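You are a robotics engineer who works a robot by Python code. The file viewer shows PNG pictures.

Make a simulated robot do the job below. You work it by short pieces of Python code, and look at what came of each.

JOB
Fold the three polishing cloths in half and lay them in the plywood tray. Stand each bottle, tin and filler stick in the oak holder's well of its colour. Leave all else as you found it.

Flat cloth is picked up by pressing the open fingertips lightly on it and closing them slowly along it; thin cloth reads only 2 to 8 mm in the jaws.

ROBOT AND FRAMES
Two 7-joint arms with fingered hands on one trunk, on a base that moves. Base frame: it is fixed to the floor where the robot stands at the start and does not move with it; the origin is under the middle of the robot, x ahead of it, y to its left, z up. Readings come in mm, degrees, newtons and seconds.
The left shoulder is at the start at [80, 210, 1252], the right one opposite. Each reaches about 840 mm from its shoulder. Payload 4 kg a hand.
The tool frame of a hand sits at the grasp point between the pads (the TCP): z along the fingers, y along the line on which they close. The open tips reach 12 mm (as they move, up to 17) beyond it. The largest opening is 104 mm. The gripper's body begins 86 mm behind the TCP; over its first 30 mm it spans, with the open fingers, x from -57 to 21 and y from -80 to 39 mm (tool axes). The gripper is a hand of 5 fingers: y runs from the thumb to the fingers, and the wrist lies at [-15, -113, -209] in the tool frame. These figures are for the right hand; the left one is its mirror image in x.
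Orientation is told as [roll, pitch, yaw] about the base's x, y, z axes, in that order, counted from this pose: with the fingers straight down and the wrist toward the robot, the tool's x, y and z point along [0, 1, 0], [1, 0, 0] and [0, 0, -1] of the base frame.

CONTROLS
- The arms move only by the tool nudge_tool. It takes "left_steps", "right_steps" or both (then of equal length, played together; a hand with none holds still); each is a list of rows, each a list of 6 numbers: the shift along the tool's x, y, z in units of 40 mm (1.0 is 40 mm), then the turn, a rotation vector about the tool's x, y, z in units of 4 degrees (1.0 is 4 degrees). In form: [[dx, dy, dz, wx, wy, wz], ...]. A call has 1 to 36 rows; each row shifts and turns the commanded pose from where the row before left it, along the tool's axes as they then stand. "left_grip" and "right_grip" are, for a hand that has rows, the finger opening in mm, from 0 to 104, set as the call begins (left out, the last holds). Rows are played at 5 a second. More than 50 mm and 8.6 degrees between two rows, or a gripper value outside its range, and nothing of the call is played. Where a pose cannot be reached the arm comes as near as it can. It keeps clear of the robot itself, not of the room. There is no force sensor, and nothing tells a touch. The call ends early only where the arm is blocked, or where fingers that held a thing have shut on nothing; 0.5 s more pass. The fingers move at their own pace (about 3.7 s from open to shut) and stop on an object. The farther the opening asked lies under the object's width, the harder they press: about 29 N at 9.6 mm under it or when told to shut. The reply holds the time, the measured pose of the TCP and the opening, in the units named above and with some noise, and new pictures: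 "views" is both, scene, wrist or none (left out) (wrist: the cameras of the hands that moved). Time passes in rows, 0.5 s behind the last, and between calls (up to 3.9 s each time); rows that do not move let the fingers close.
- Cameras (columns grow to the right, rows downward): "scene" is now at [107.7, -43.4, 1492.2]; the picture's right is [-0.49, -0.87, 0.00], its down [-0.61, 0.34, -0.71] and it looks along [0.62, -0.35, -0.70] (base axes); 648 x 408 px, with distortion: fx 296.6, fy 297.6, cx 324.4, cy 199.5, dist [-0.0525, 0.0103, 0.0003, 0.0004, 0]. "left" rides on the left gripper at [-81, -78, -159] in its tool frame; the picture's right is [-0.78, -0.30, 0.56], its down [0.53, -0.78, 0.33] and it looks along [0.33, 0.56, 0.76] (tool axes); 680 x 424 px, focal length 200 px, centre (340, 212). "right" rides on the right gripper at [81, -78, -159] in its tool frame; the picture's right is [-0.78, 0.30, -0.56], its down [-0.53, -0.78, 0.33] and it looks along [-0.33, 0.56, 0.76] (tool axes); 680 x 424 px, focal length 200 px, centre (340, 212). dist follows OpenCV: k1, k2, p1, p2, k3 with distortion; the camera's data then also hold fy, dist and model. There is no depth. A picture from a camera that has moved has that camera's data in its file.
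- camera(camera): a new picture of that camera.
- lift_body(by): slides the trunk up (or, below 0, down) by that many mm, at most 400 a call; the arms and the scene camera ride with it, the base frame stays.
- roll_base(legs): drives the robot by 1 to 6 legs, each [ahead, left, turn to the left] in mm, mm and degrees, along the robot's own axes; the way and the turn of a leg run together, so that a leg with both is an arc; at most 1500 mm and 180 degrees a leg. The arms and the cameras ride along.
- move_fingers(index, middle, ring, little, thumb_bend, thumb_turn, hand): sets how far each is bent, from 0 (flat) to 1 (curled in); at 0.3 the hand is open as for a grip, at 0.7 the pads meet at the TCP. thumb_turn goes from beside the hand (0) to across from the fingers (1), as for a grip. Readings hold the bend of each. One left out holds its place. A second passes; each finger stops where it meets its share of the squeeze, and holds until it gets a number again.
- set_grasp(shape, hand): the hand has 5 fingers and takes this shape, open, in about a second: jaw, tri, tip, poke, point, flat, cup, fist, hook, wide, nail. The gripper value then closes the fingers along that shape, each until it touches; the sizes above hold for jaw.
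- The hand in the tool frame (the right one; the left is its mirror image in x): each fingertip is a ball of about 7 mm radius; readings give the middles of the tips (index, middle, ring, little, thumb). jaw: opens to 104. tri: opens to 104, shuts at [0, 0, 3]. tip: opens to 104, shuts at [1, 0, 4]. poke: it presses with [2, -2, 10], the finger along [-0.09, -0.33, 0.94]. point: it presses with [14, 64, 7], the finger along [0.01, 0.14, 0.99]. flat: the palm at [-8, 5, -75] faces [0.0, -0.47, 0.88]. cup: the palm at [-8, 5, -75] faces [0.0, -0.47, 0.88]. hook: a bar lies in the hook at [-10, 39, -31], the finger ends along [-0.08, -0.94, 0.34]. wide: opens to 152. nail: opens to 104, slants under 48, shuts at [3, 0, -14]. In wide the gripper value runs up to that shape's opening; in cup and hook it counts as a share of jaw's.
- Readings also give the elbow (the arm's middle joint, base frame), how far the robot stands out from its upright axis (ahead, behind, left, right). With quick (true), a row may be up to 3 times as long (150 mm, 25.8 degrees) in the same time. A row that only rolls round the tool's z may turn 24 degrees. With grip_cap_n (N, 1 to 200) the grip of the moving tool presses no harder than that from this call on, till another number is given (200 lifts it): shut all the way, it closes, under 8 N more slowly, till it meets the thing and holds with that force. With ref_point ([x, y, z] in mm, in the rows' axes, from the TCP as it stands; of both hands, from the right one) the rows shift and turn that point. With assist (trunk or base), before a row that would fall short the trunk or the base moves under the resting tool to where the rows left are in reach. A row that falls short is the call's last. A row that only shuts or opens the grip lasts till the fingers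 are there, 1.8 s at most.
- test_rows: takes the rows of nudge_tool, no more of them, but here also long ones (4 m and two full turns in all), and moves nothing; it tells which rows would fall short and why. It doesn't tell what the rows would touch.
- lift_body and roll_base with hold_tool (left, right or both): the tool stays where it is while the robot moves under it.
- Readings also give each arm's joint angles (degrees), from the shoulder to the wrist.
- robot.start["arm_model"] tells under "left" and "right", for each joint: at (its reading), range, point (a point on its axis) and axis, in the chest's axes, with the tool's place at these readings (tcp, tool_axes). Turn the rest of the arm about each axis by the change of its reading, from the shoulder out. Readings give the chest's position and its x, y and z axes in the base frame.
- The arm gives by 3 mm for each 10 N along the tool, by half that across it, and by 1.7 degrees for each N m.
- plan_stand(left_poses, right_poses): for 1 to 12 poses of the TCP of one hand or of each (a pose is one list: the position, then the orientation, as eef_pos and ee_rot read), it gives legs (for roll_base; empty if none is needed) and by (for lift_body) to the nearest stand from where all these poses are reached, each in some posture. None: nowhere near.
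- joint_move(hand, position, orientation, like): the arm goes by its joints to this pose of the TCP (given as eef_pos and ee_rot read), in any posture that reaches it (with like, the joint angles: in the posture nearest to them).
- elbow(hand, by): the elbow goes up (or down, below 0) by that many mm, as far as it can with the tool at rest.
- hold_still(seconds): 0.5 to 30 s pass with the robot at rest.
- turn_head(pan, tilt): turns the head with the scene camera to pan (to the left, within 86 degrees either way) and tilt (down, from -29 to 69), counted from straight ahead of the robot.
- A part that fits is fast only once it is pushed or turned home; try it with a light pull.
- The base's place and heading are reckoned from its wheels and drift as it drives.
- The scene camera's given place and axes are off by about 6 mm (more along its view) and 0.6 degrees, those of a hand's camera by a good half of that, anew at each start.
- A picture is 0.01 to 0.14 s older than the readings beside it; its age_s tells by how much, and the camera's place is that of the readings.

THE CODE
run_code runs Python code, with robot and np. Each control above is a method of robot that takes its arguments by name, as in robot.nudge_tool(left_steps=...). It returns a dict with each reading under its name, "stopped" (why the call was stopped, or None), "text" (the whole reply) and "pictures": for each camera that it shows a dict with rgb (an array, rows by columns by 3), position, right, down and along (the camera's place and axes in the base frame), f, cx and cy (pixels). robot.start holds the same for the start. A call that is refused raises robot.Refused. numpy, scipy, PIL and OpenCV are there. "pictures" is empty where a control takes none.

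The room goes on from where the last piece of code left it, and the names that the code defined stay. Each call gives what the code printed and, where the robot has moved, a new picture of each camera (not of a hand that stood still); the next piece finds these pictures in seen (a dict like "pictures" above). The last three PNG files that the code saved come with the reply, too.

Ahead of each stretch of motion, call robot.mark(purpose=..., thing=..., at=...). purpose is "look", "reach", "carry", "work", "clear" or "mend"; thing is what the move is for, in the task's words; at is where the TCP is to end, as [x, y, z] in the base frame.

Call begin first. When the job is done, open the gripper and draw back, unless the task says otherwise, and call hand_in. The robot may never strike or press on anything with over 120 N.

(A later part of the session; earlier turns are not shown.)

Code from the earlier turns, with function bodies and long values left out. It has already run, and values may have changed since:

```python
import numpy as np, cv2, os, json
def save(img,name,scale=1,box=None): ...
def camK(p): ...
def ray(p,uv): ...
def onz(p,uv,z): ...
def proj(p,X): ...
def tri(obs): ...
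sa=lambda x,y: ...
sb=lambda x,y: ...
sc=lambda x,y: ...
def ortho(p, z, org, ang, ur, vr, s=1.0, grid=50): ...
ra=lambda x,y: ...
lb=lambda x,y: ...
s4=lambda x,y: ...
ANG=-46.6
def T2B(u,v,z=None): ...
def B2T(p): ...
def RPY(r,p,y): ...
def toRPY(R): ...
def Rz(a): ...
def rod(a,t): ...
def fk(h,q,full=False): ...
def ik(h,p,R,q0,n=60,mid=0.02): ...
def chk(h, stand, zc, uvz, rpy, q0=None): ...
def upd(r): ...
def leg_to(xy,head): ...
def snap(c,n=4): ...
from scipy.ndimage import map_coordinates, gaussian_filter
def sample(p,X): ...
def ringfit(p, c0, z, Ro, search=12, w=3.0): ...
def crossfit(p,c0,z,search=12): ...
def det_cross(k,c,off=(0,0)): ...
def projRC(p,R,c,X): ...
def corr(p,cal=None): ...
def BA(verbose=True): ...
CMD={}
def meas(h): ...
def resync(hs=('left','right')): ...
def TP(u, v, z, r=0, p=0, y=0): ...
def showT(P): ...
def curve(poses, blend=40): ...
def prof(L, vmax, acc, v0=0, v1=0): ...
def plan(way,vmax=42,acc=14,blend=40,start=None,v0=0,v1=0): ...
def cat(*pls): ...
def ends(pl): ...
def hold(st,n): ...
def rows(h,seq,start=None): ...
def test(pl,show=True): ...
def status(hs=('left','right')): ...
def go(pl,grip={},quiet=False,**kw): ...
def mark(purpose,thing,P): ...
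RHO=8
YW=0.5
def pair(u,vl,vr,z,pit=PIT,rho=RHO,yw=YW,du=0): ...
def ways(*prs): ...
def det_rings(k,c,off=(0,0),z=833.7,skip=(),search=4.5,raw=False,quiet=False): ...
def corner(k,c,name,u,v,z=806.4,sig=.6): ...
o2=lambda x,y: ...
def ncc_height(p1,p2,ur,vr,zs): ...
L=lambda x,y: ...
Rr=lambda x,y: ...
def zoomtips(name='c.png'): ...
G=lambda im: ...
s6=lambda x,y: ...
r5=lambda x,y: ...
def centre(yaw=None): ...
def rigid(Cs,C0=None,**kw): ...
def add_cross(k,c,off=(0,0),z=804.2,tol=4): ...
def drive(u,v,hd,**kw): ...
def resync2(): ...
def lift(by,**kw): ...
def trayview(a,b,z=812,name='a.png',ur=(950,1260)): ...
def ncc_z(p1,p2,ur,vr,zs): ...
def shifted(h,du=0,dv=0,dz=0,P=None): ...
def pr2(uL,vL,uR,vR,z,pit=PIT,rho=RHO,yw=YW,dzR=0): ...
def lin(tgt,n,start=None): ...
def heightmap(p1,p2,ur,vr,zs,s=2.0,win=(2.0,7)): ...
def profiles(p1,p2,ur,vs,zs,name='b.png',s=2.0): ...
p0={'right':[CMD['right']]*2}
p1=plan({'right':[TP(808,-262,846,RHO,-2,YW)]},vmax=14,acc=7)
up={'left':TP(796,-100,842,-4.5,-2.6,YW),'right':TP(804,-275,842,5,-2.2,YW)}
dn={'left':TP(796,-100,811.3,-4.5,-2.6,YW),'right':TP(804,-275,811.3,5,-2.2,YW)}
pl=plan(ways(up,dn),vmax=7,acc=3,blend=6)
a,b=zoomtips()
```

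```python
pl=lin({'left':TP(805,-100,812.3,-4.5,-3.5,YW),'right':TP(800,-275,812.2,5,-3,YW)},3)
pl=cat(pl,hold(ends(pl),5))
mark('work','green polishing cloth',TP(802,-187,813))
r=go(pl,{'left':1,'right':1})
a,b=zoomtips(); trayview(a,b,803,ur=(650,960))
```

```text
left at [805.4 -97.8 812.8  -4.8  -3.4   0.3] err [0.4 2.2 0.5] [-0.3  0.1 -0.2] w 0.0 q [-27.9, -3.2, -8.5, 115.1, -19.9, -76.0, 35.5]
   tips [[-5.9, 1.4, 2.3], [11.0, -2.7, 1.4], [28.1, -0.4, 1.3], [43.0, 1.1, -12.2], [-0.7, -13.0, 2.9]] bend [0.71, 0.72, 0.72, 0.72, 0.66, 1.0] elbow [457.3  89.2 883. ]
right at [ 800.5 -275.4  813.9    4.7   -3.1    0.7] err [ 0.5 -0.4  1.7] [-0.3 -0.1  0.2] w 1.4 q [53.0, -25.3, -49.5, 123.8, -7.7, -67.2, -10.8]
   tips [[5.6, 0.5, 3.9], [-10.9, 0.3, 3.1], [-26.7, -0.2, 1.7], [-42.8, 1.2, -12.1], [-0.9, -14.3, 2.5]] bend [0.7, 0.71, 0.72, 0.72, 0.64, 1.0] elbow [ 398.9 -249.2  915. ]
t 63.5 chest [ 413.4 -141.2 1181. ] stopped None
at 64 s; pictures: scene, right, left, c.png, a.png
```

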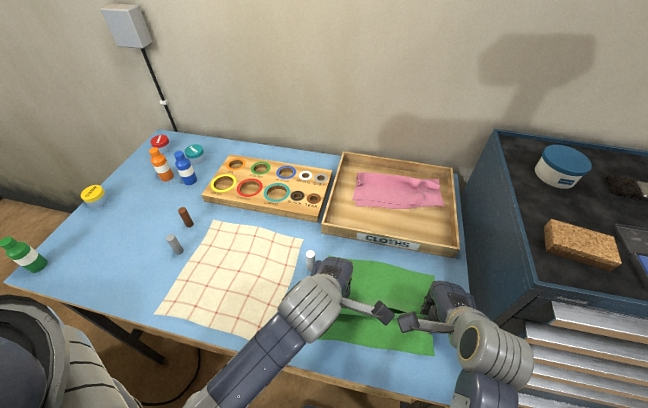

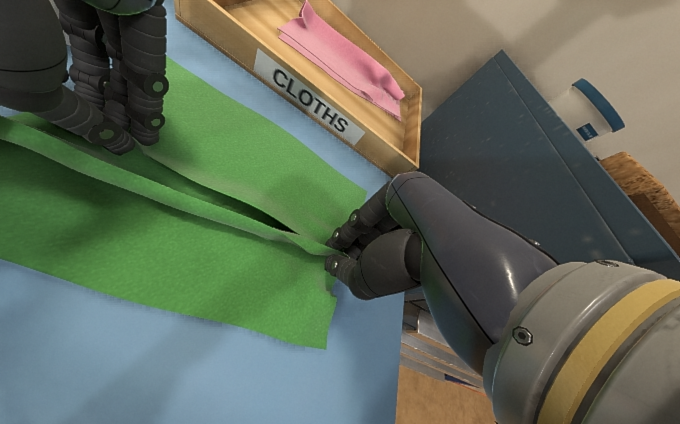

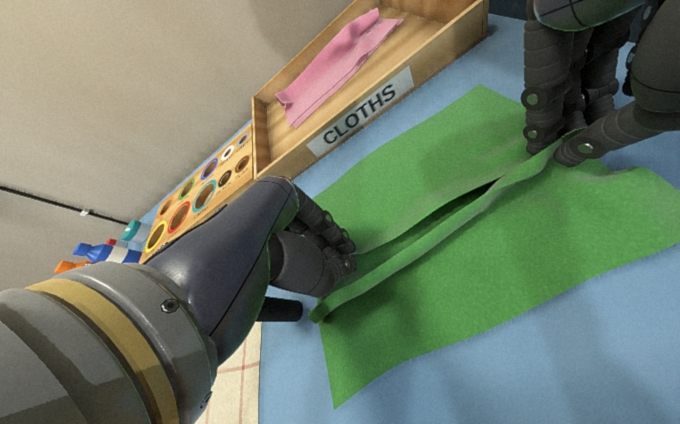

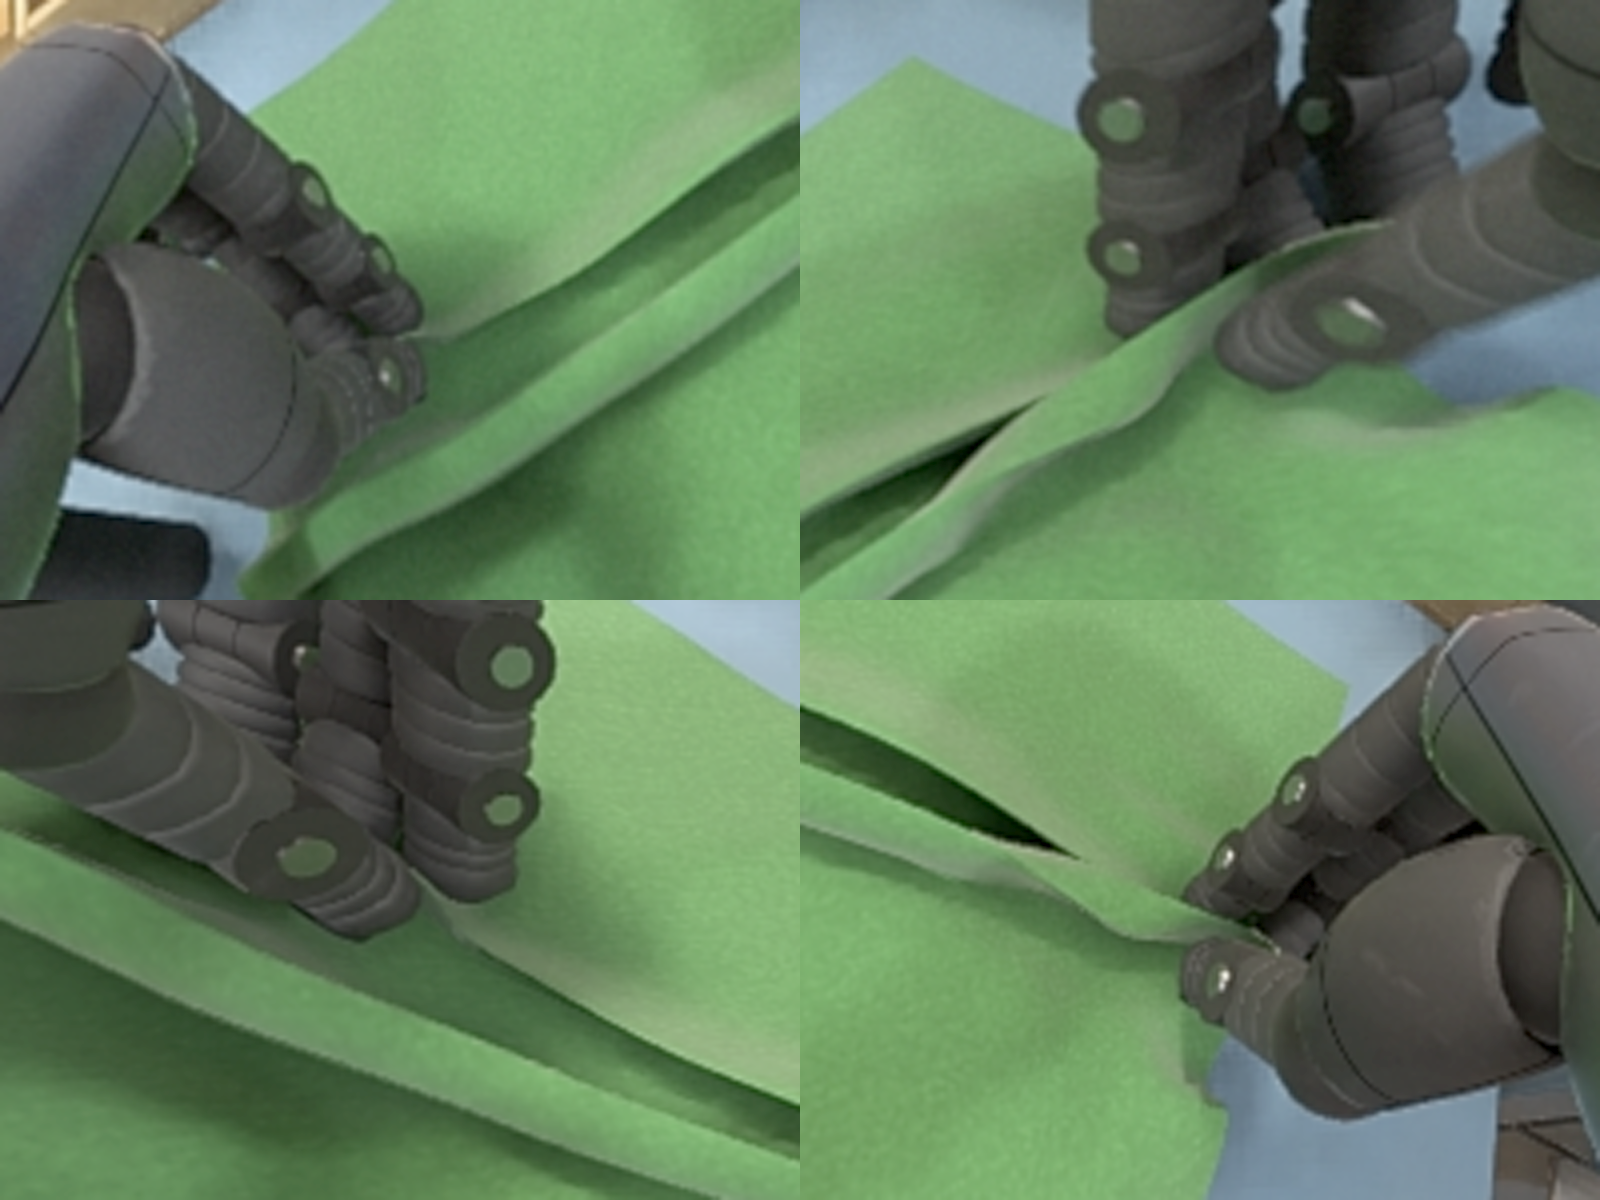

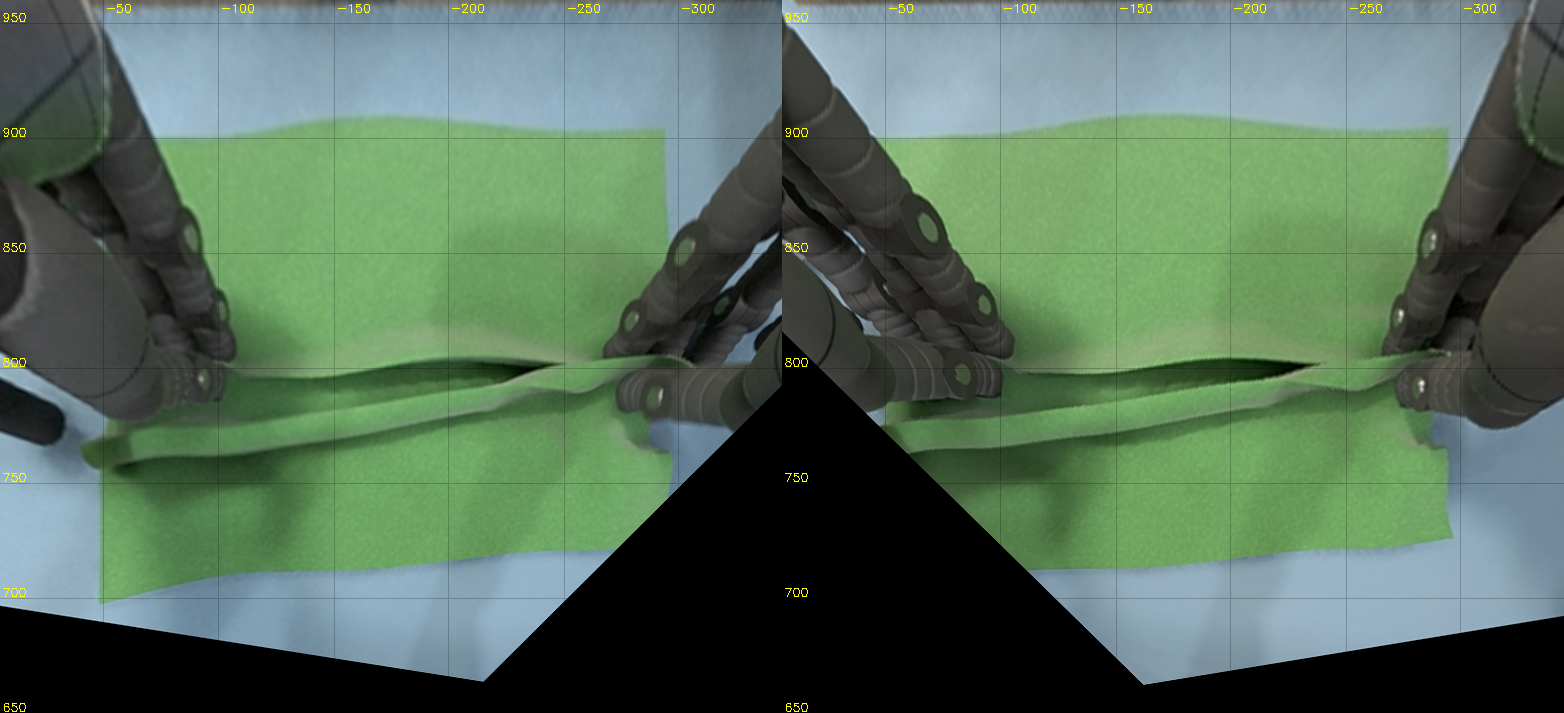

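```python
tgt={'left':TP(802,-102,880,-4.5,-3,YW),'right':TP(800,-275,880,5.5,-3,YW)}
mark('work','green polishing cloth',TP(802,-187,960))
r=go(plan(ways(tgt),vmax=10,acc=2))
a,b=zoomtips(); trayview(a,b,803,ur=(650,960))
```

```text
left at [ 802.6 -100.2  879.2   -4.5   -2.9    0.4] err [ 0.6  1.8 -0.8] [-0.   0.1 -0.1] w 0.0 q [-28.6, 5.9, -9.5, 122.2, -19.1, -92.3, 32.1]
   tips [[-6.2, 1.5, 3.7], [11.0, -2.7, 1.4], [28.1, -0.4, 1.3], [43.0, 1.1, -12.2], [-1.1, -11.9, 3.7]] bend [0.71, 0.72, 0.72, 0.72, 0.66, 1.0] elbow [500.3  67.7 881. ]
right at [ 799.3 -275.7  879.     5.2   -3.     0.7] err [-0.7 -0.7 -1. ] [-0.3 -0.   0.2] w 0.0 q [57.2, -12.1, -62.9, 131.9, -7.8, -85.6, 1.1]
   tips [[6.7, 3.2, 4.4], [-9.3, 0.8, 4.9], [-26.7, -0.2, 1.7], [-42.8, 1.2, -12.1], [1.0, -11.3, 2.6]] bend [0.7, 0.71, 0.72, 0.72, 0.67, 1.0] elbow [ 441.3 -300.3  890. ]
t 66.6 chest [ 414.1 -141.7 1181. ] stopped None
at 67 s; pictures: scene, right, left, c.png, a.png
```

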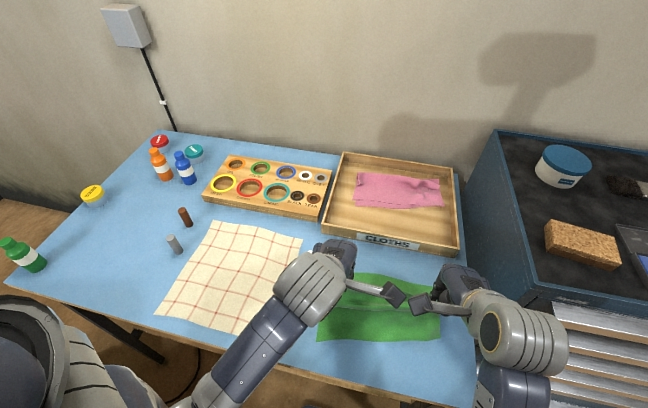

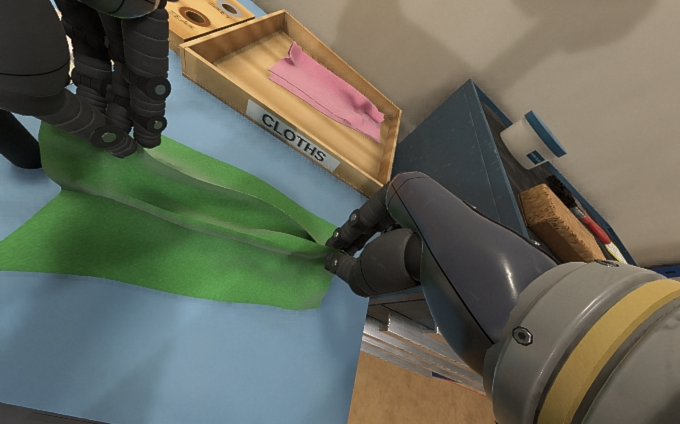

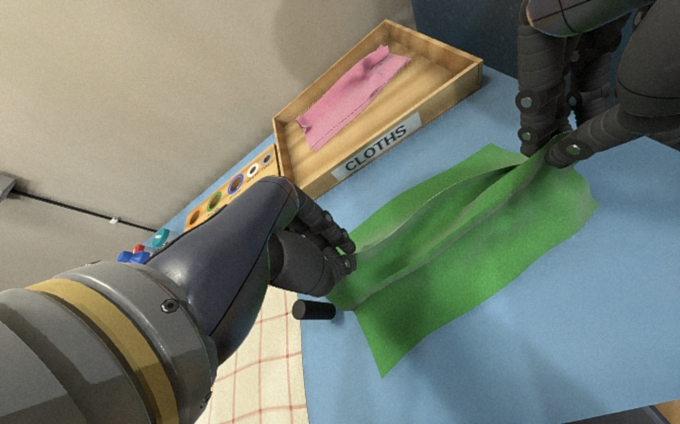

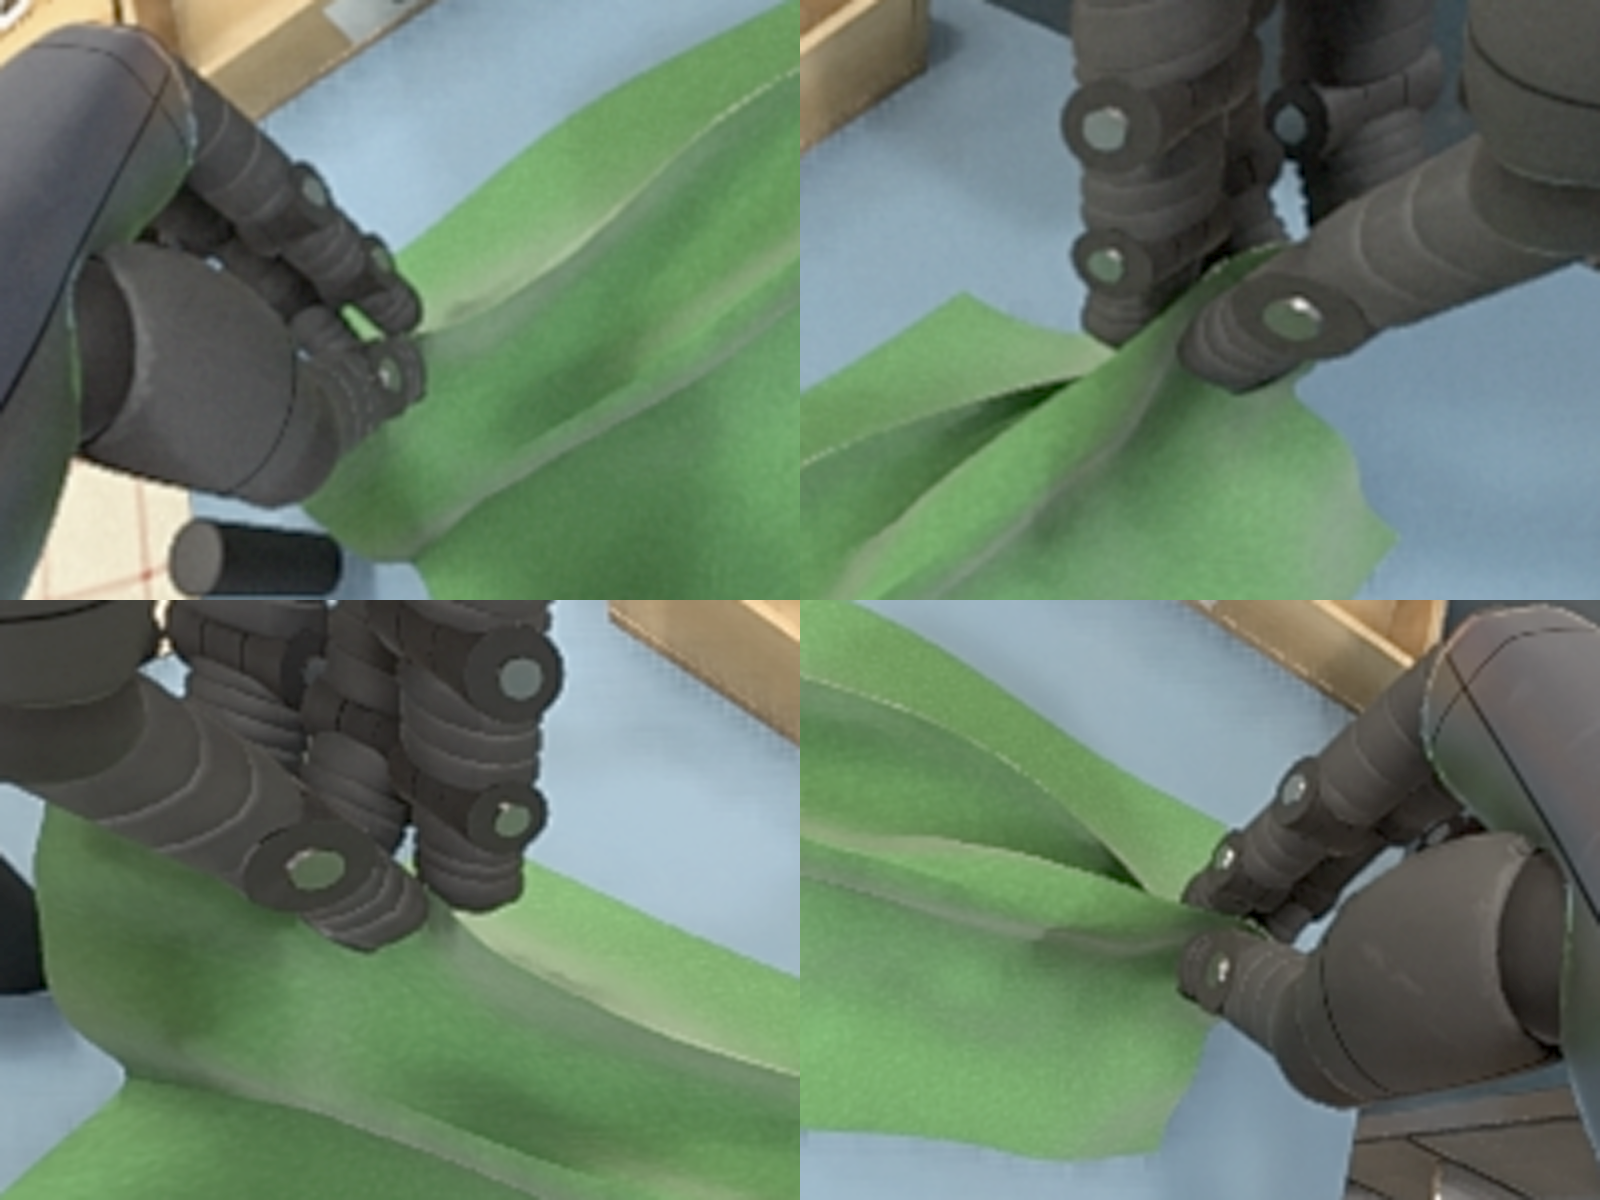

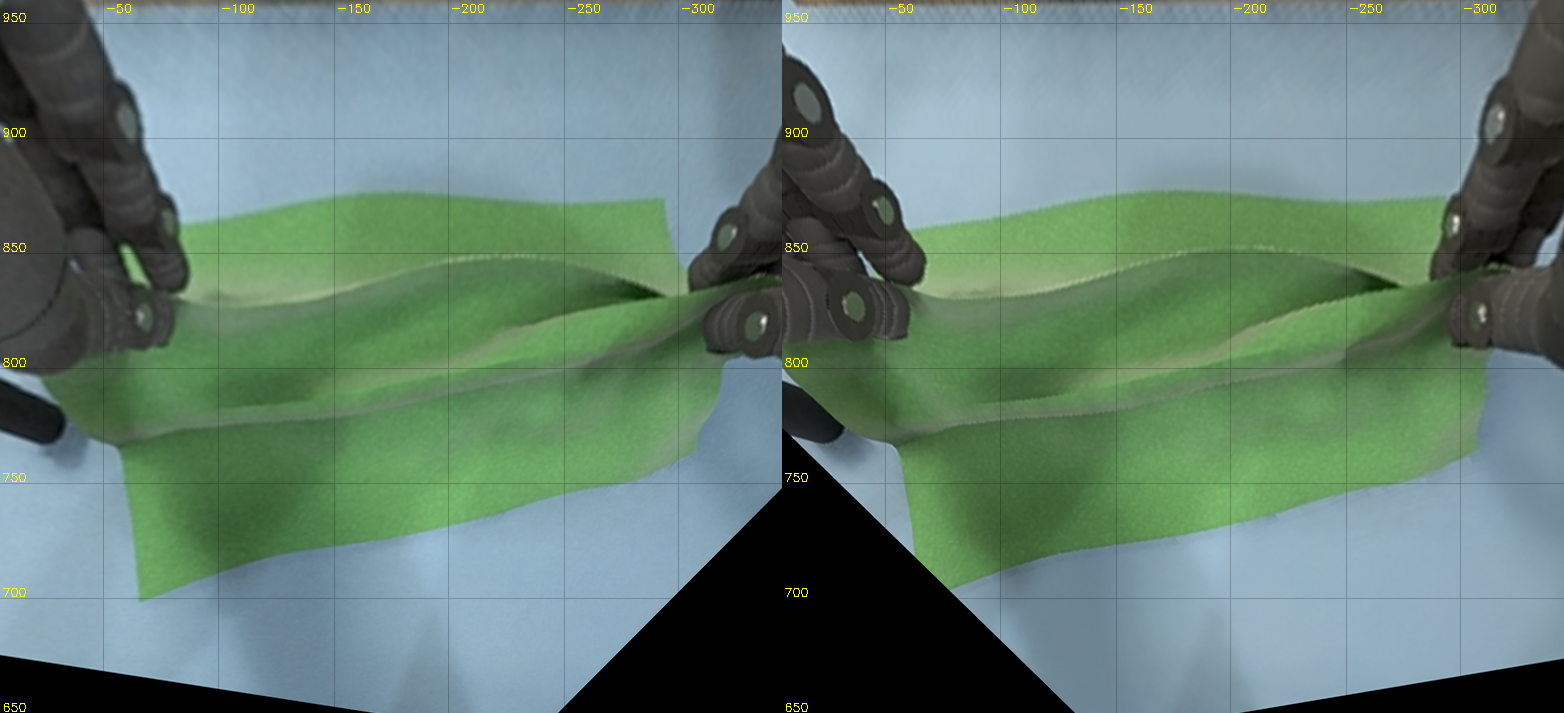

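```python
C0=centre(0.5)
pl=rigid([TP(815,-188,945,0,0,.5),TP(900,-180,990,0,0,.5)],C0=C0,vmax=18,acc=4,blend=50)
if test(pl):
    mark('carry','green polishing cloth',TP(1100,-175,826))
    r=go(pl)
    a,b=zoomtips(); s=snap('scene'); save(G(s['rgb']),'b.png',7,(290,160,500,330))
```

```text
13 rows: every row is in reach
left at [901.1 -91.5 988.9  -4.5  -2.9   0.4] err [ 0.1  2.  -1.1] [-0.   0.1 -0.1] w 0.0 q [-22.6, 37.3, -3.8, 109.3, -11.1, -107.9, 20.0]
   tips [[-6.2, 1.5, 3.7], [11.0, -2.7, 1.4], [28.1, -0.4, 1.3], [43.0, 1.1, -12.2], [-1.1, -11.9, 3.7]] bend [0.71, 0.72, 0.72, 0.72, 0.66, 1.0] elbow [642.7  10.2 930. ]
right at [ 898.  -266.3  989.4    5.3   -3.3    0.6] err [-1.   0.2 -0.6] [-0.2 -0.3  0.1] w 0.0 q [31.4, 45.6, -49.2, 117.3, 24.0, -104.5, 38.4]
   tips [[6.7, 3.2, 4.4], [-9.3, 0.8, 4.9], [-26.7, -0.2, 1.7], [-42.8, 1.2, -12.1], [1.0, -11.3, 2.6]] bend [0.7, 0.71, 0.72, 0.72, 0.67, 1.0] elbow [ 666.7 -466.6  962. ]
t 70.1 chest [ 415.4 -142.2 1180.9] stopped None
at 72 s; pictures: scene, right, left, c.png, b.png
```

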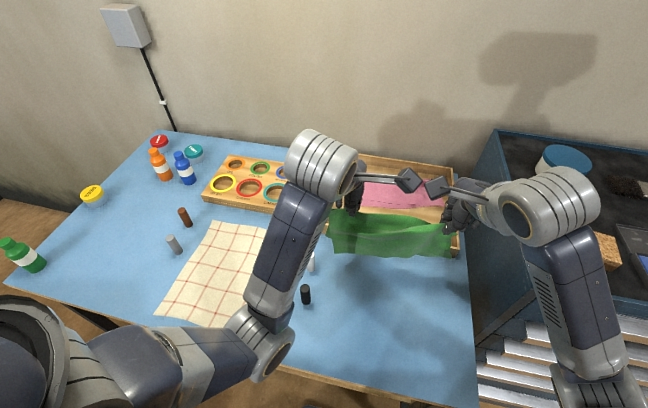

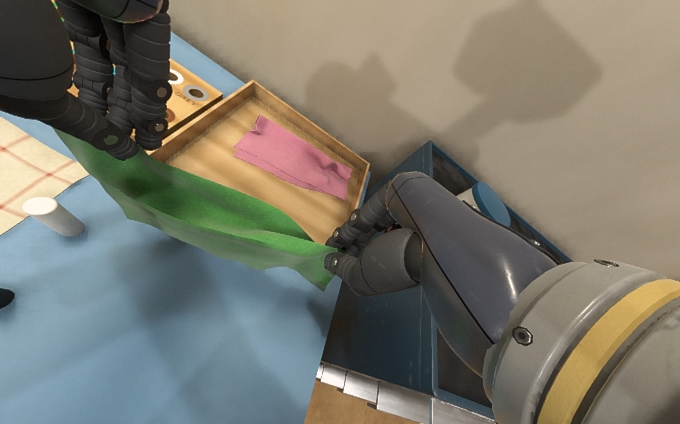

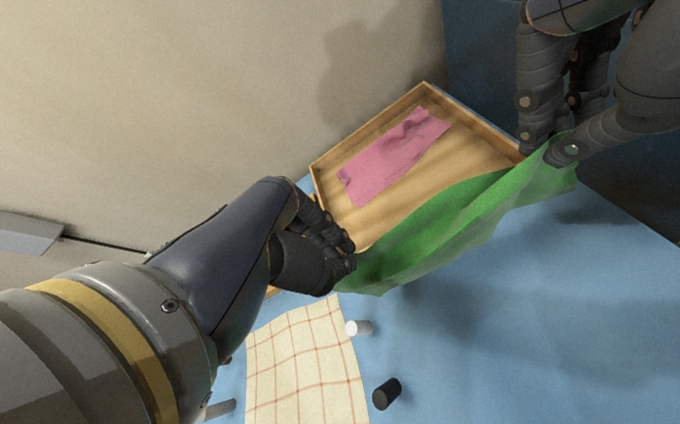

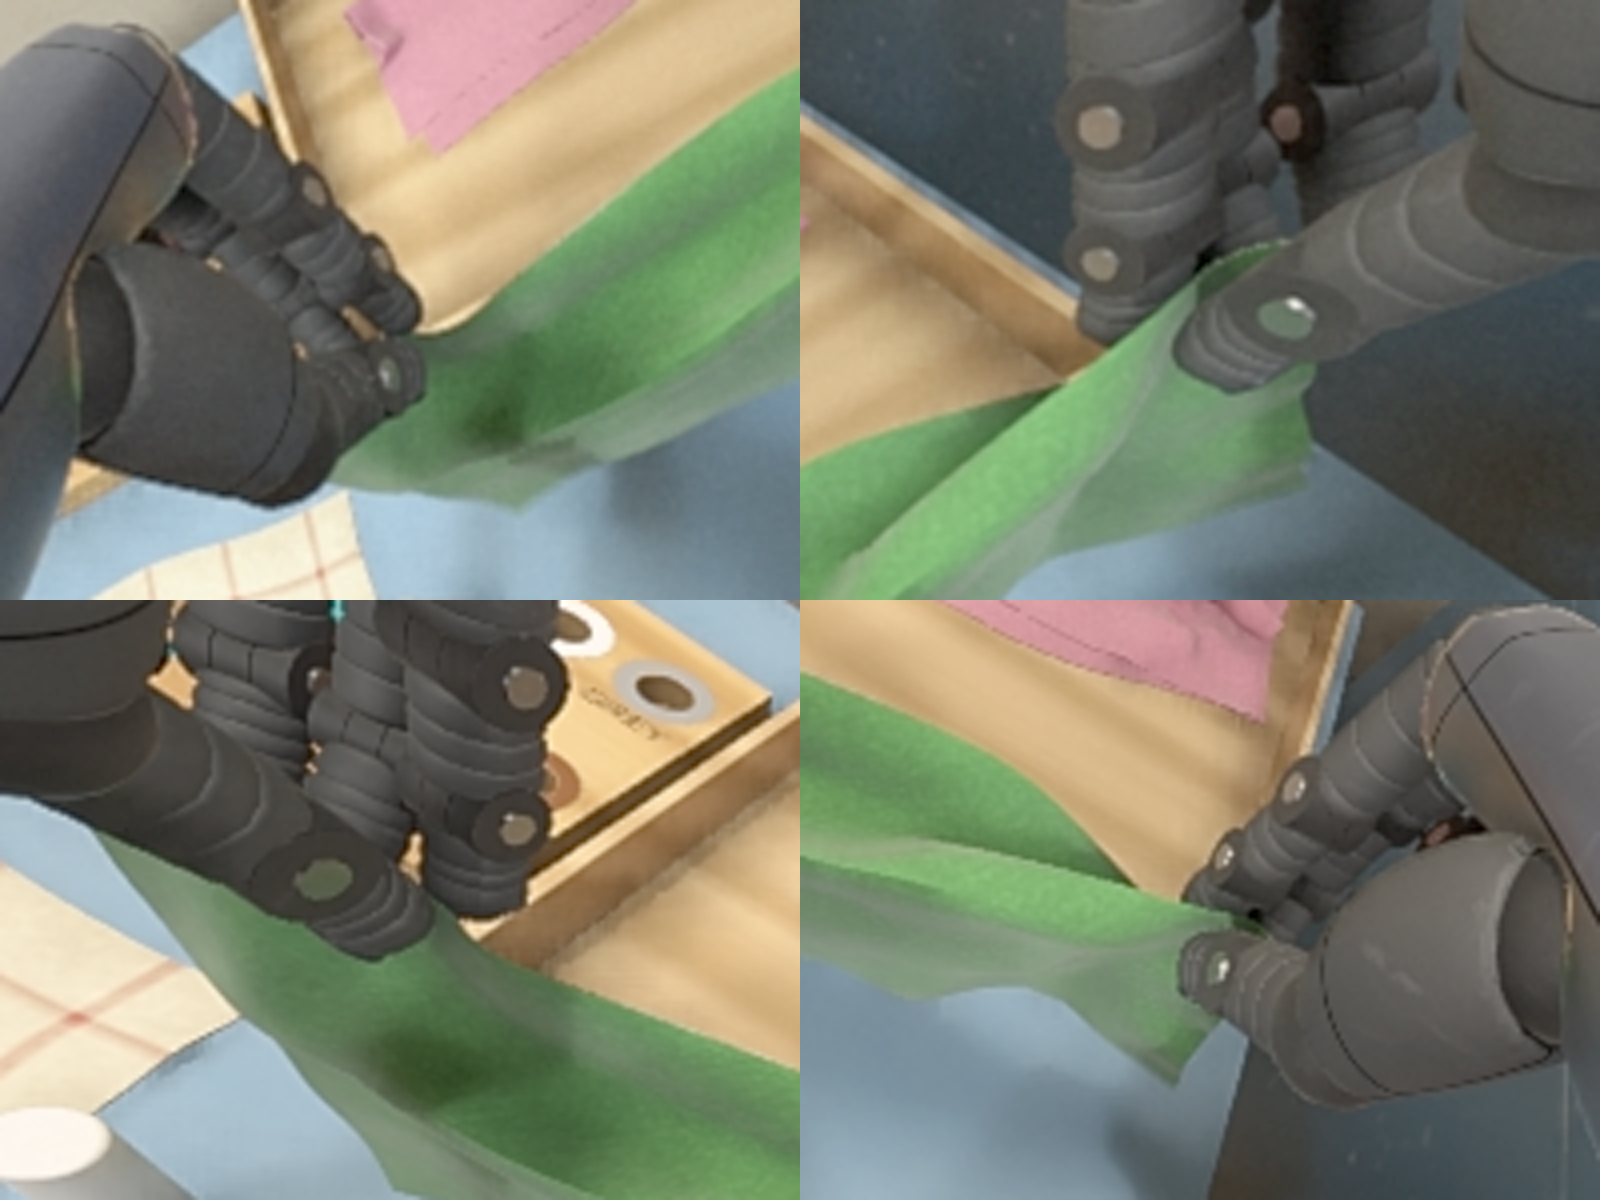

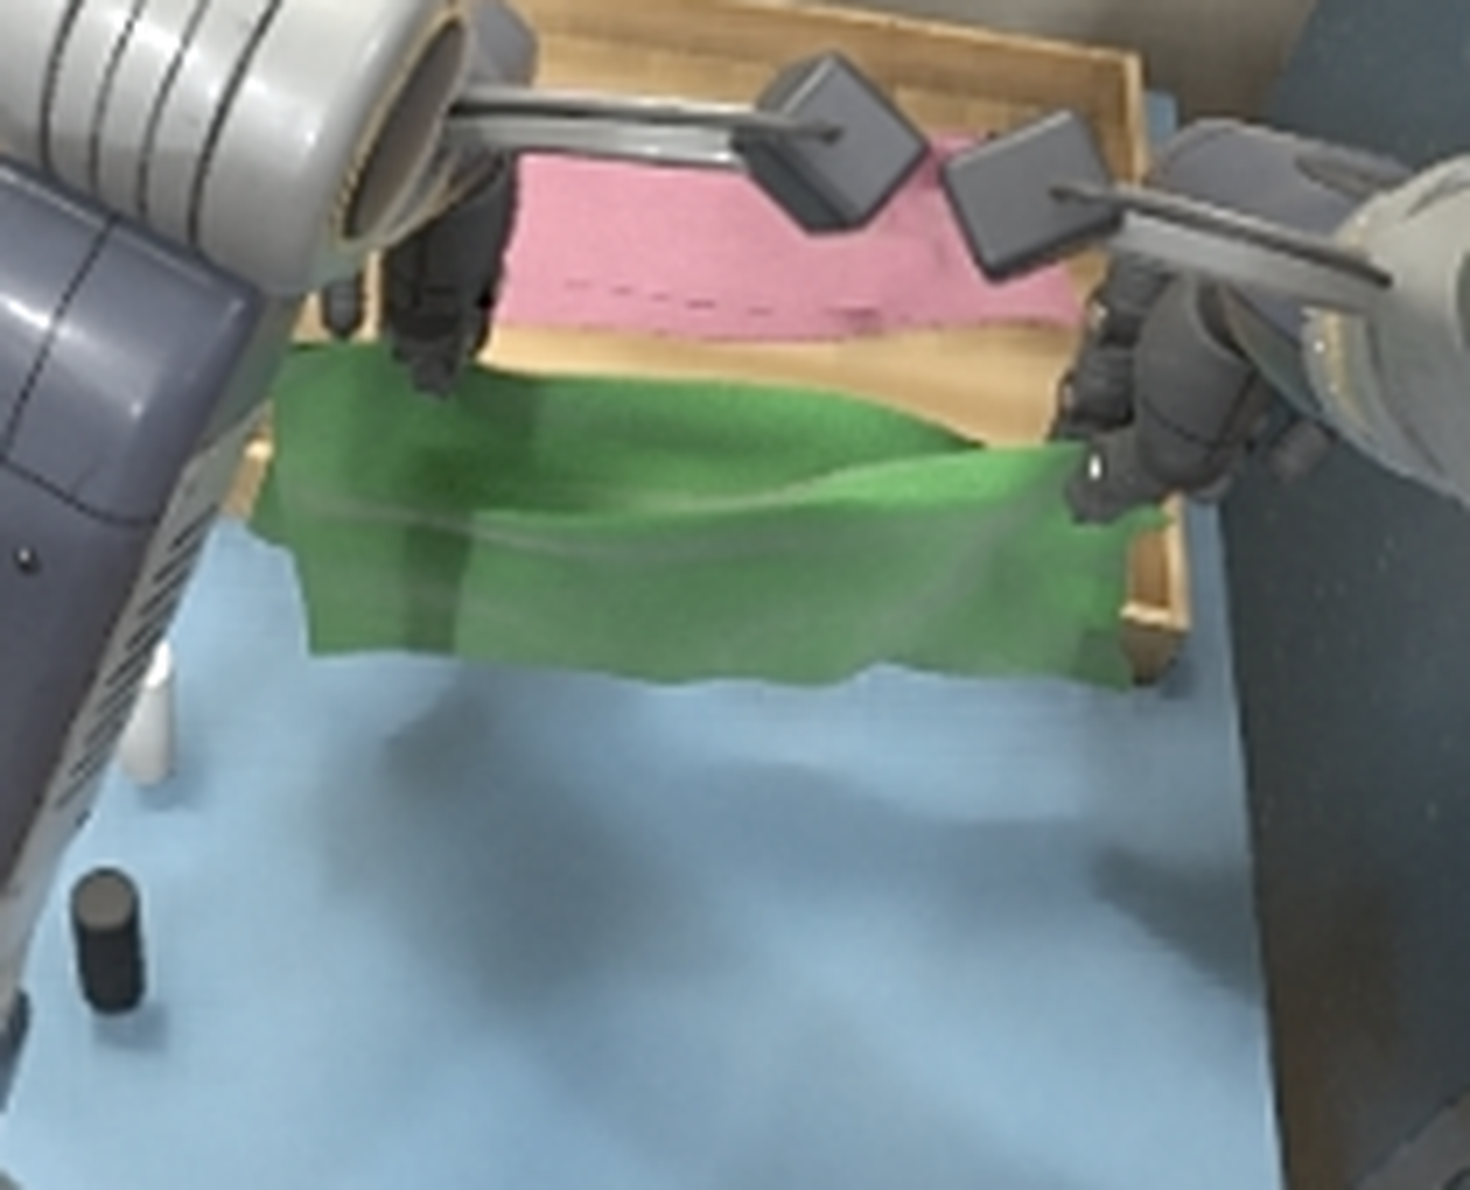

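```python
pl_,pr_,ps=corr(a),corr(b),corr(s)
z4=lambda x,y,ox,oy,X0,Y0:(ox+(x-X0+.5)/4-.5,oy+(y-Y0+.5)/4-.5)
s7=lambda x,y:(290+(x+.5)/7-.5,160+(y+.5)/7-.5)
for n,o in [('NL',[(pl_,z4(520,510,250,170,0,0)),(pr_,z4(392,1190,30,70,0,600)),(ps,s7(310,657))]),('NR',[(pl_,z4(1305,488,450,70,800,0)),(pr_,z4(1175,1088,230,170,800,600)),(ps,s7(1131,690))])]:
    X,e=tri(o);print(n,B2T(X),e)
for u in (900,915,930):
    c,v=ray(ps,s7(250,528)); c=B2T(c);v=B2T(v); print('FL if u=',u,c+v*(u-c[0])/v[0])
```

```text
NL [880.6 -62.3 843.7] [1.2, 1.7, 0.5]
NR [ 880.9 -296.7  912.1] [1.4, 0.9, 0.7]
FL if u= 900 [900.  -37.7 878.9]
FL if u= 915 [915.  -34.2 857.3]
FL if u= 930 [930.  -30.6 835.6]
at 72 s; pictures: none, as the robot has not moved
```

```python
C0=centre(0.5); print(showT(C0))
p1=rigid([TP(960,-179,1003,0,0,.5),TP(1150,-178,1003,0,0,1),TP(1165,-178,962,0,0,4)],C0=C0,vmax=30,acc=6,blend=40)
cur=dict(CMD); CMD.update(ends(p1))
p2=rigid([TP(1156,-178,952,0,0,9),TP(1153,-178,922,0,0,11)],C0=TP(1165,-178,962,0,0,4),vmax=9,acc=4,blend=8)
CMD.update(cur); pl=cat(p1,p2)
if test(pl):
    r=go(pl)
    a,b=snap('left'),snap('right'); s=snap('scene'); save(G(s['rgb']),'b.png',9,(320,115,480,250)); trayview(a,b,813)
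```

```text
[ 900.  -180.   990.     0.     0.     0.5]
23 rows: every row is in reach
left at [1138.7  -91.3  920.8   -4.6   -3.2   10.9] err [ 0.5  1.5 -1.2] [-0.1 -0.2 -0.1] w 0.0 q [-17.0, 62.3, -1.8, 43.4, -13.8, -68.0, 30.3]
   tips [[-6.2, 1.5, 3.7], [11.0, -2.7, 1.4], [28.1, -0.4, 1.3], [43.0, 1.1, -12.2], [-1.1, -11.9, 3.7]] bend [0.71, 0.72, 0.72, 0.72, 0.66, 1.0] elbow [ 735.7    0.7 1023. ]
right at [1167.7 -262.6  921.2    5.4   -3.    10.9] err [-0.1  0.7 -0.8] [-0.1 -0.  -0.1] w 0.0 q [9.6, 69.2, -38.3, 37.6, 38.5, -59.1, 4.4]
   tips [[6.7, 3.2, 4.4], [-9.3, 0.8, 4.9], [-26.7, -0.2, 1.7], [-42.8, 1.2, -12.1], [1.0, -11.3, 2.6]] bend [0.7, 0.71, 0.72, 0.72, 0.67, 1.0] elbow [ 766.  -402.3 1059. ]
t 76.6 chest [ 417.  -142.1 1180.3] stopped None
at 77 s; pictures: scene, right, left, b.png, a.png
```

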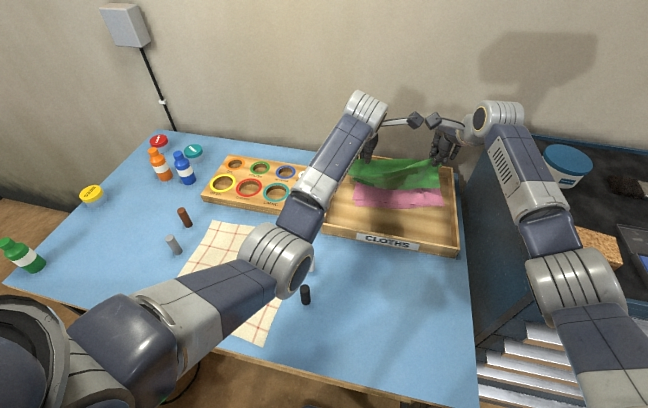

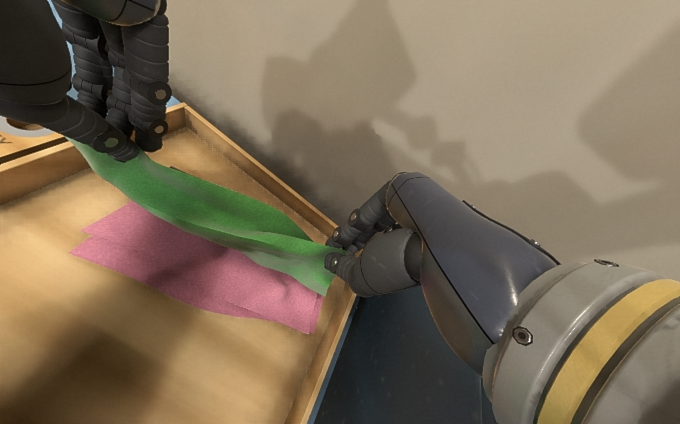

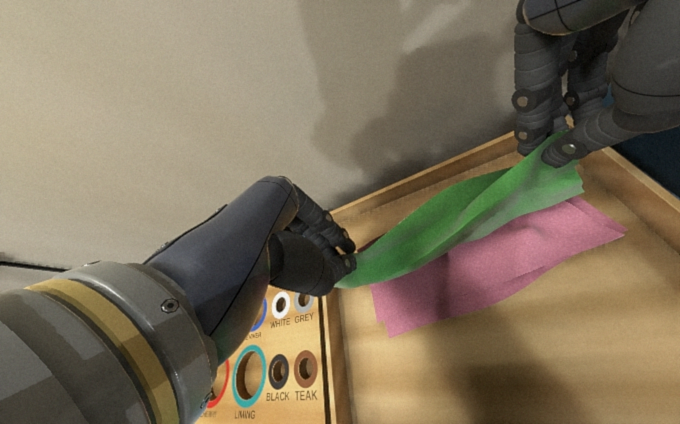

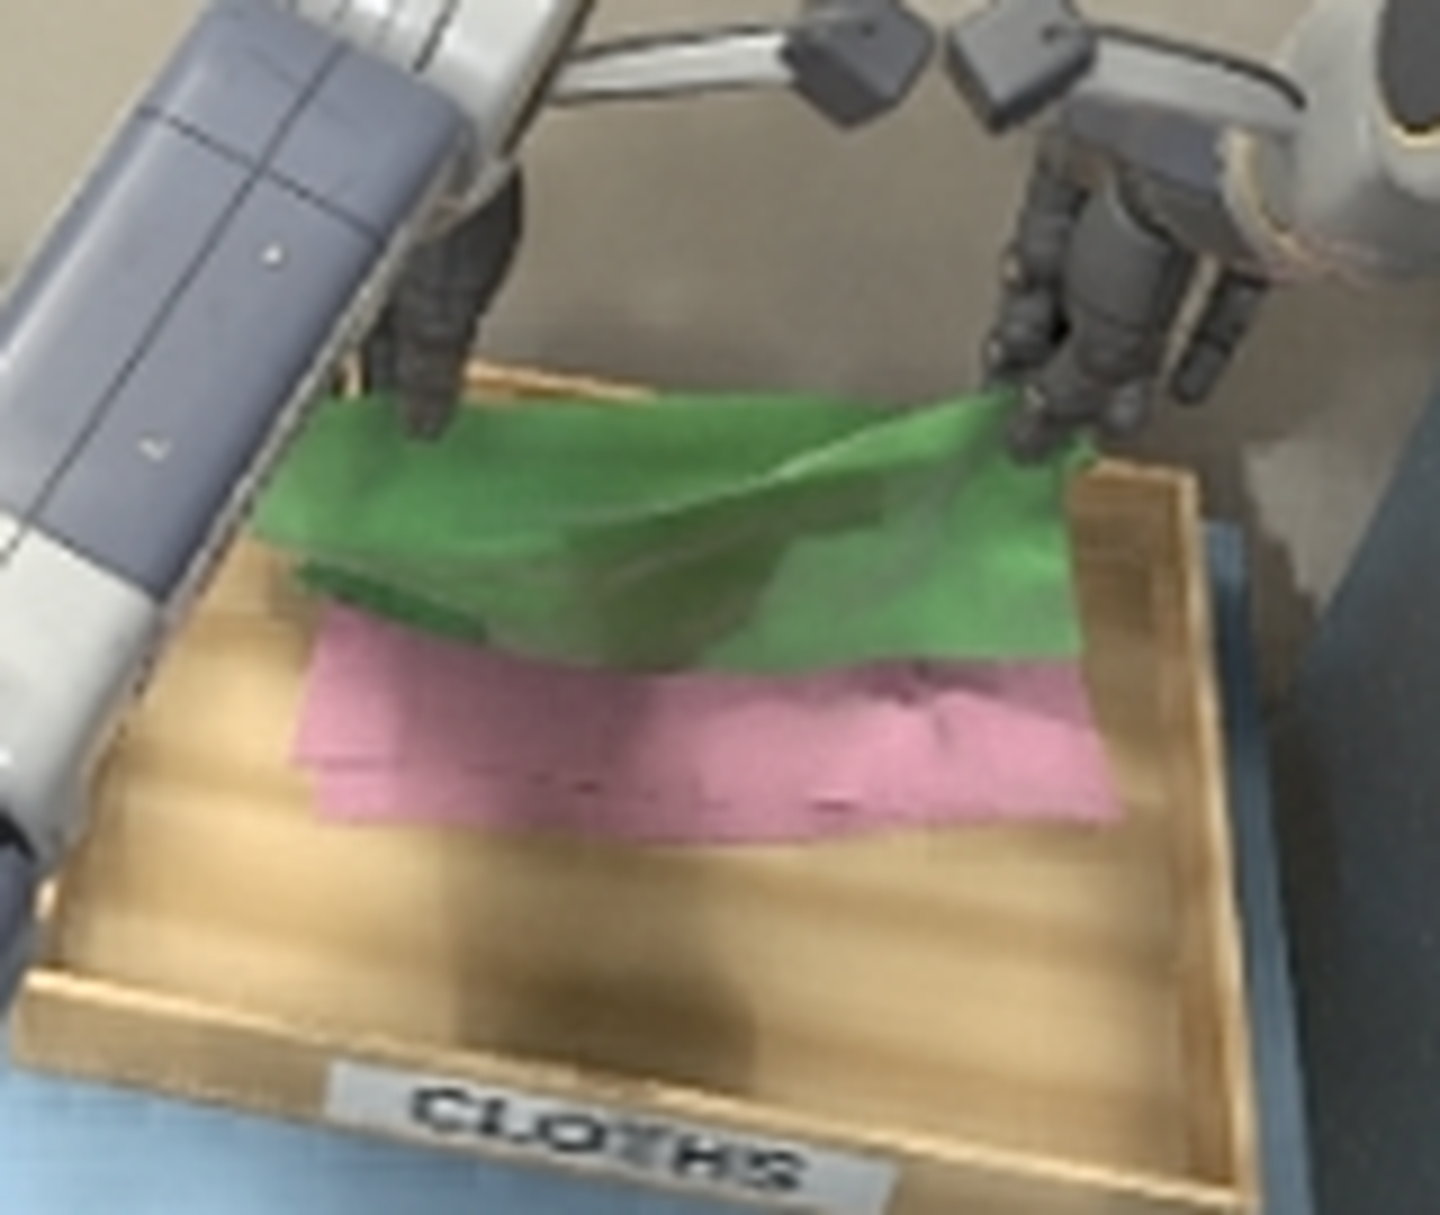

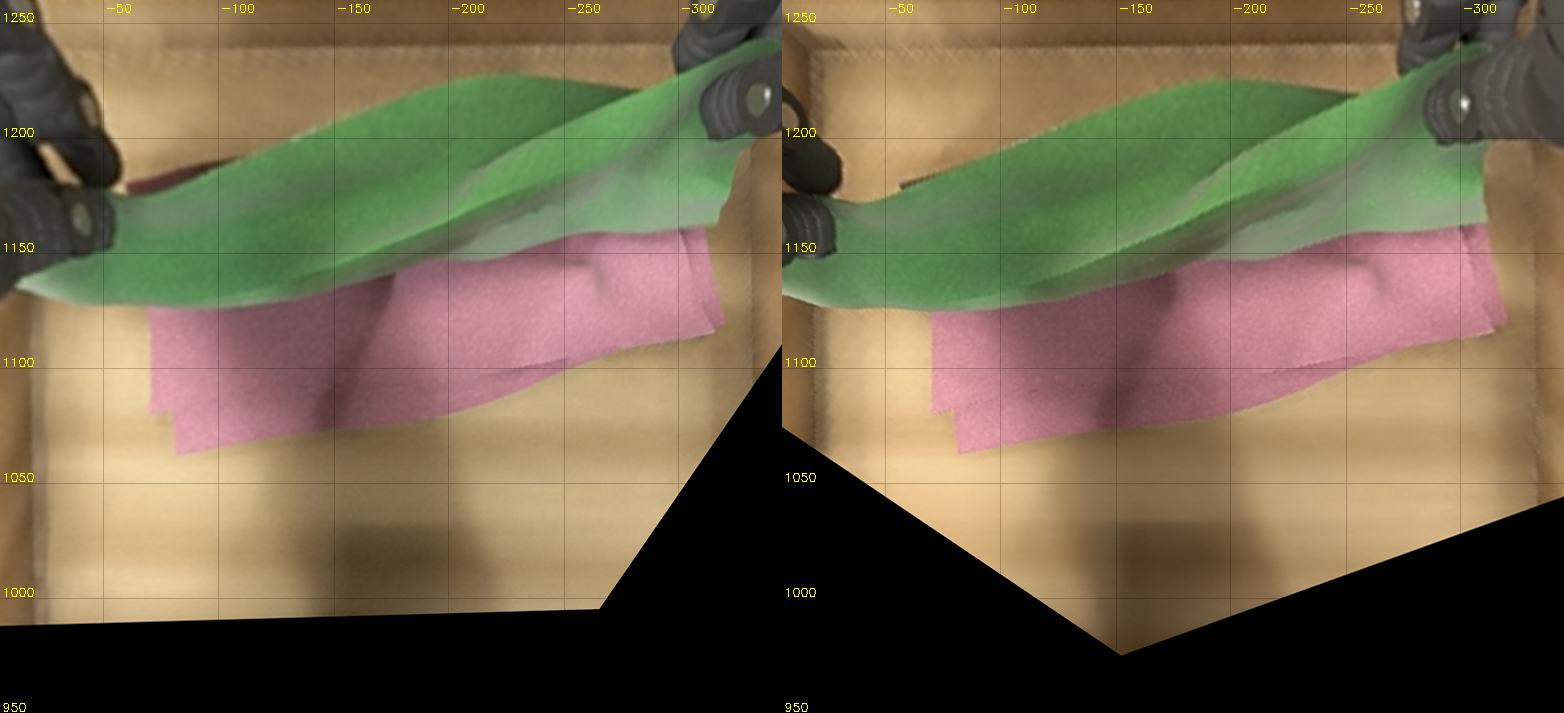

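```python
pl=rigid([TP(1098,-178,882,0,-3,6),TP(1031,-178,833,0,-8,-1)],C0=TP(1153,-178,922,0,0,11),vmax=15,acc=4,blend=40)
if test(pl):
    r=go(pl)
    a,b=zoomtips(); s=snap('scene'); save(G(s['rgb']),'b.png',9,(320,135,480,270)); trayview(a,b,813)
```

```text
14 rows: every row is in reach
left at [1034.3  -89.2  831.9   -4.5  -10.8   -1.1] err [ 0.1  2.4 -1.3] [ 0.   0.2 -0.1] w 0.0 q [-16.0, 29.8, -4.0, 77.1, -9.1, -59.9, 20.4]
   tips [[-6.2, 1.5, 3.7], [11.0, -2.7, 1.4], [28.1, -0.4, 1.3], [43.0, 1.1, -12.2], [-1.1, -11.9, 3.7]] bend [0.71, 0.72, 0.72, 0.72, 0.66, 1.0] elbow [615.8  37.  910. ]
right at [1026.9 -263.5  832.     5.5  -10.9   -1. ] err [-0.8  0.9 -0.8] [ 0.   0.1 -0. ] w 0.0 q [26.5, 31.1, -48.6, 85.2, 6.1, -60.4, 30.1]
   tips [[6.7, 3.2, 4.4], [-9.3, 0.8, 4.9], [-26.7, -0.2, 1.7], [-42.8, 1.2, -12.1], [1.0, -11.3, 2.6]] bend [0.7, 0.71, 0.72, 0.72, 0.67, 1.0] elbow [ 620.2 -425.5  917. ]
t 80.2 chest [ 415.8 -142.  1180.1] stopped None
at 80 s; pictures: scene, right, left, c.png, b.png, a.png
```

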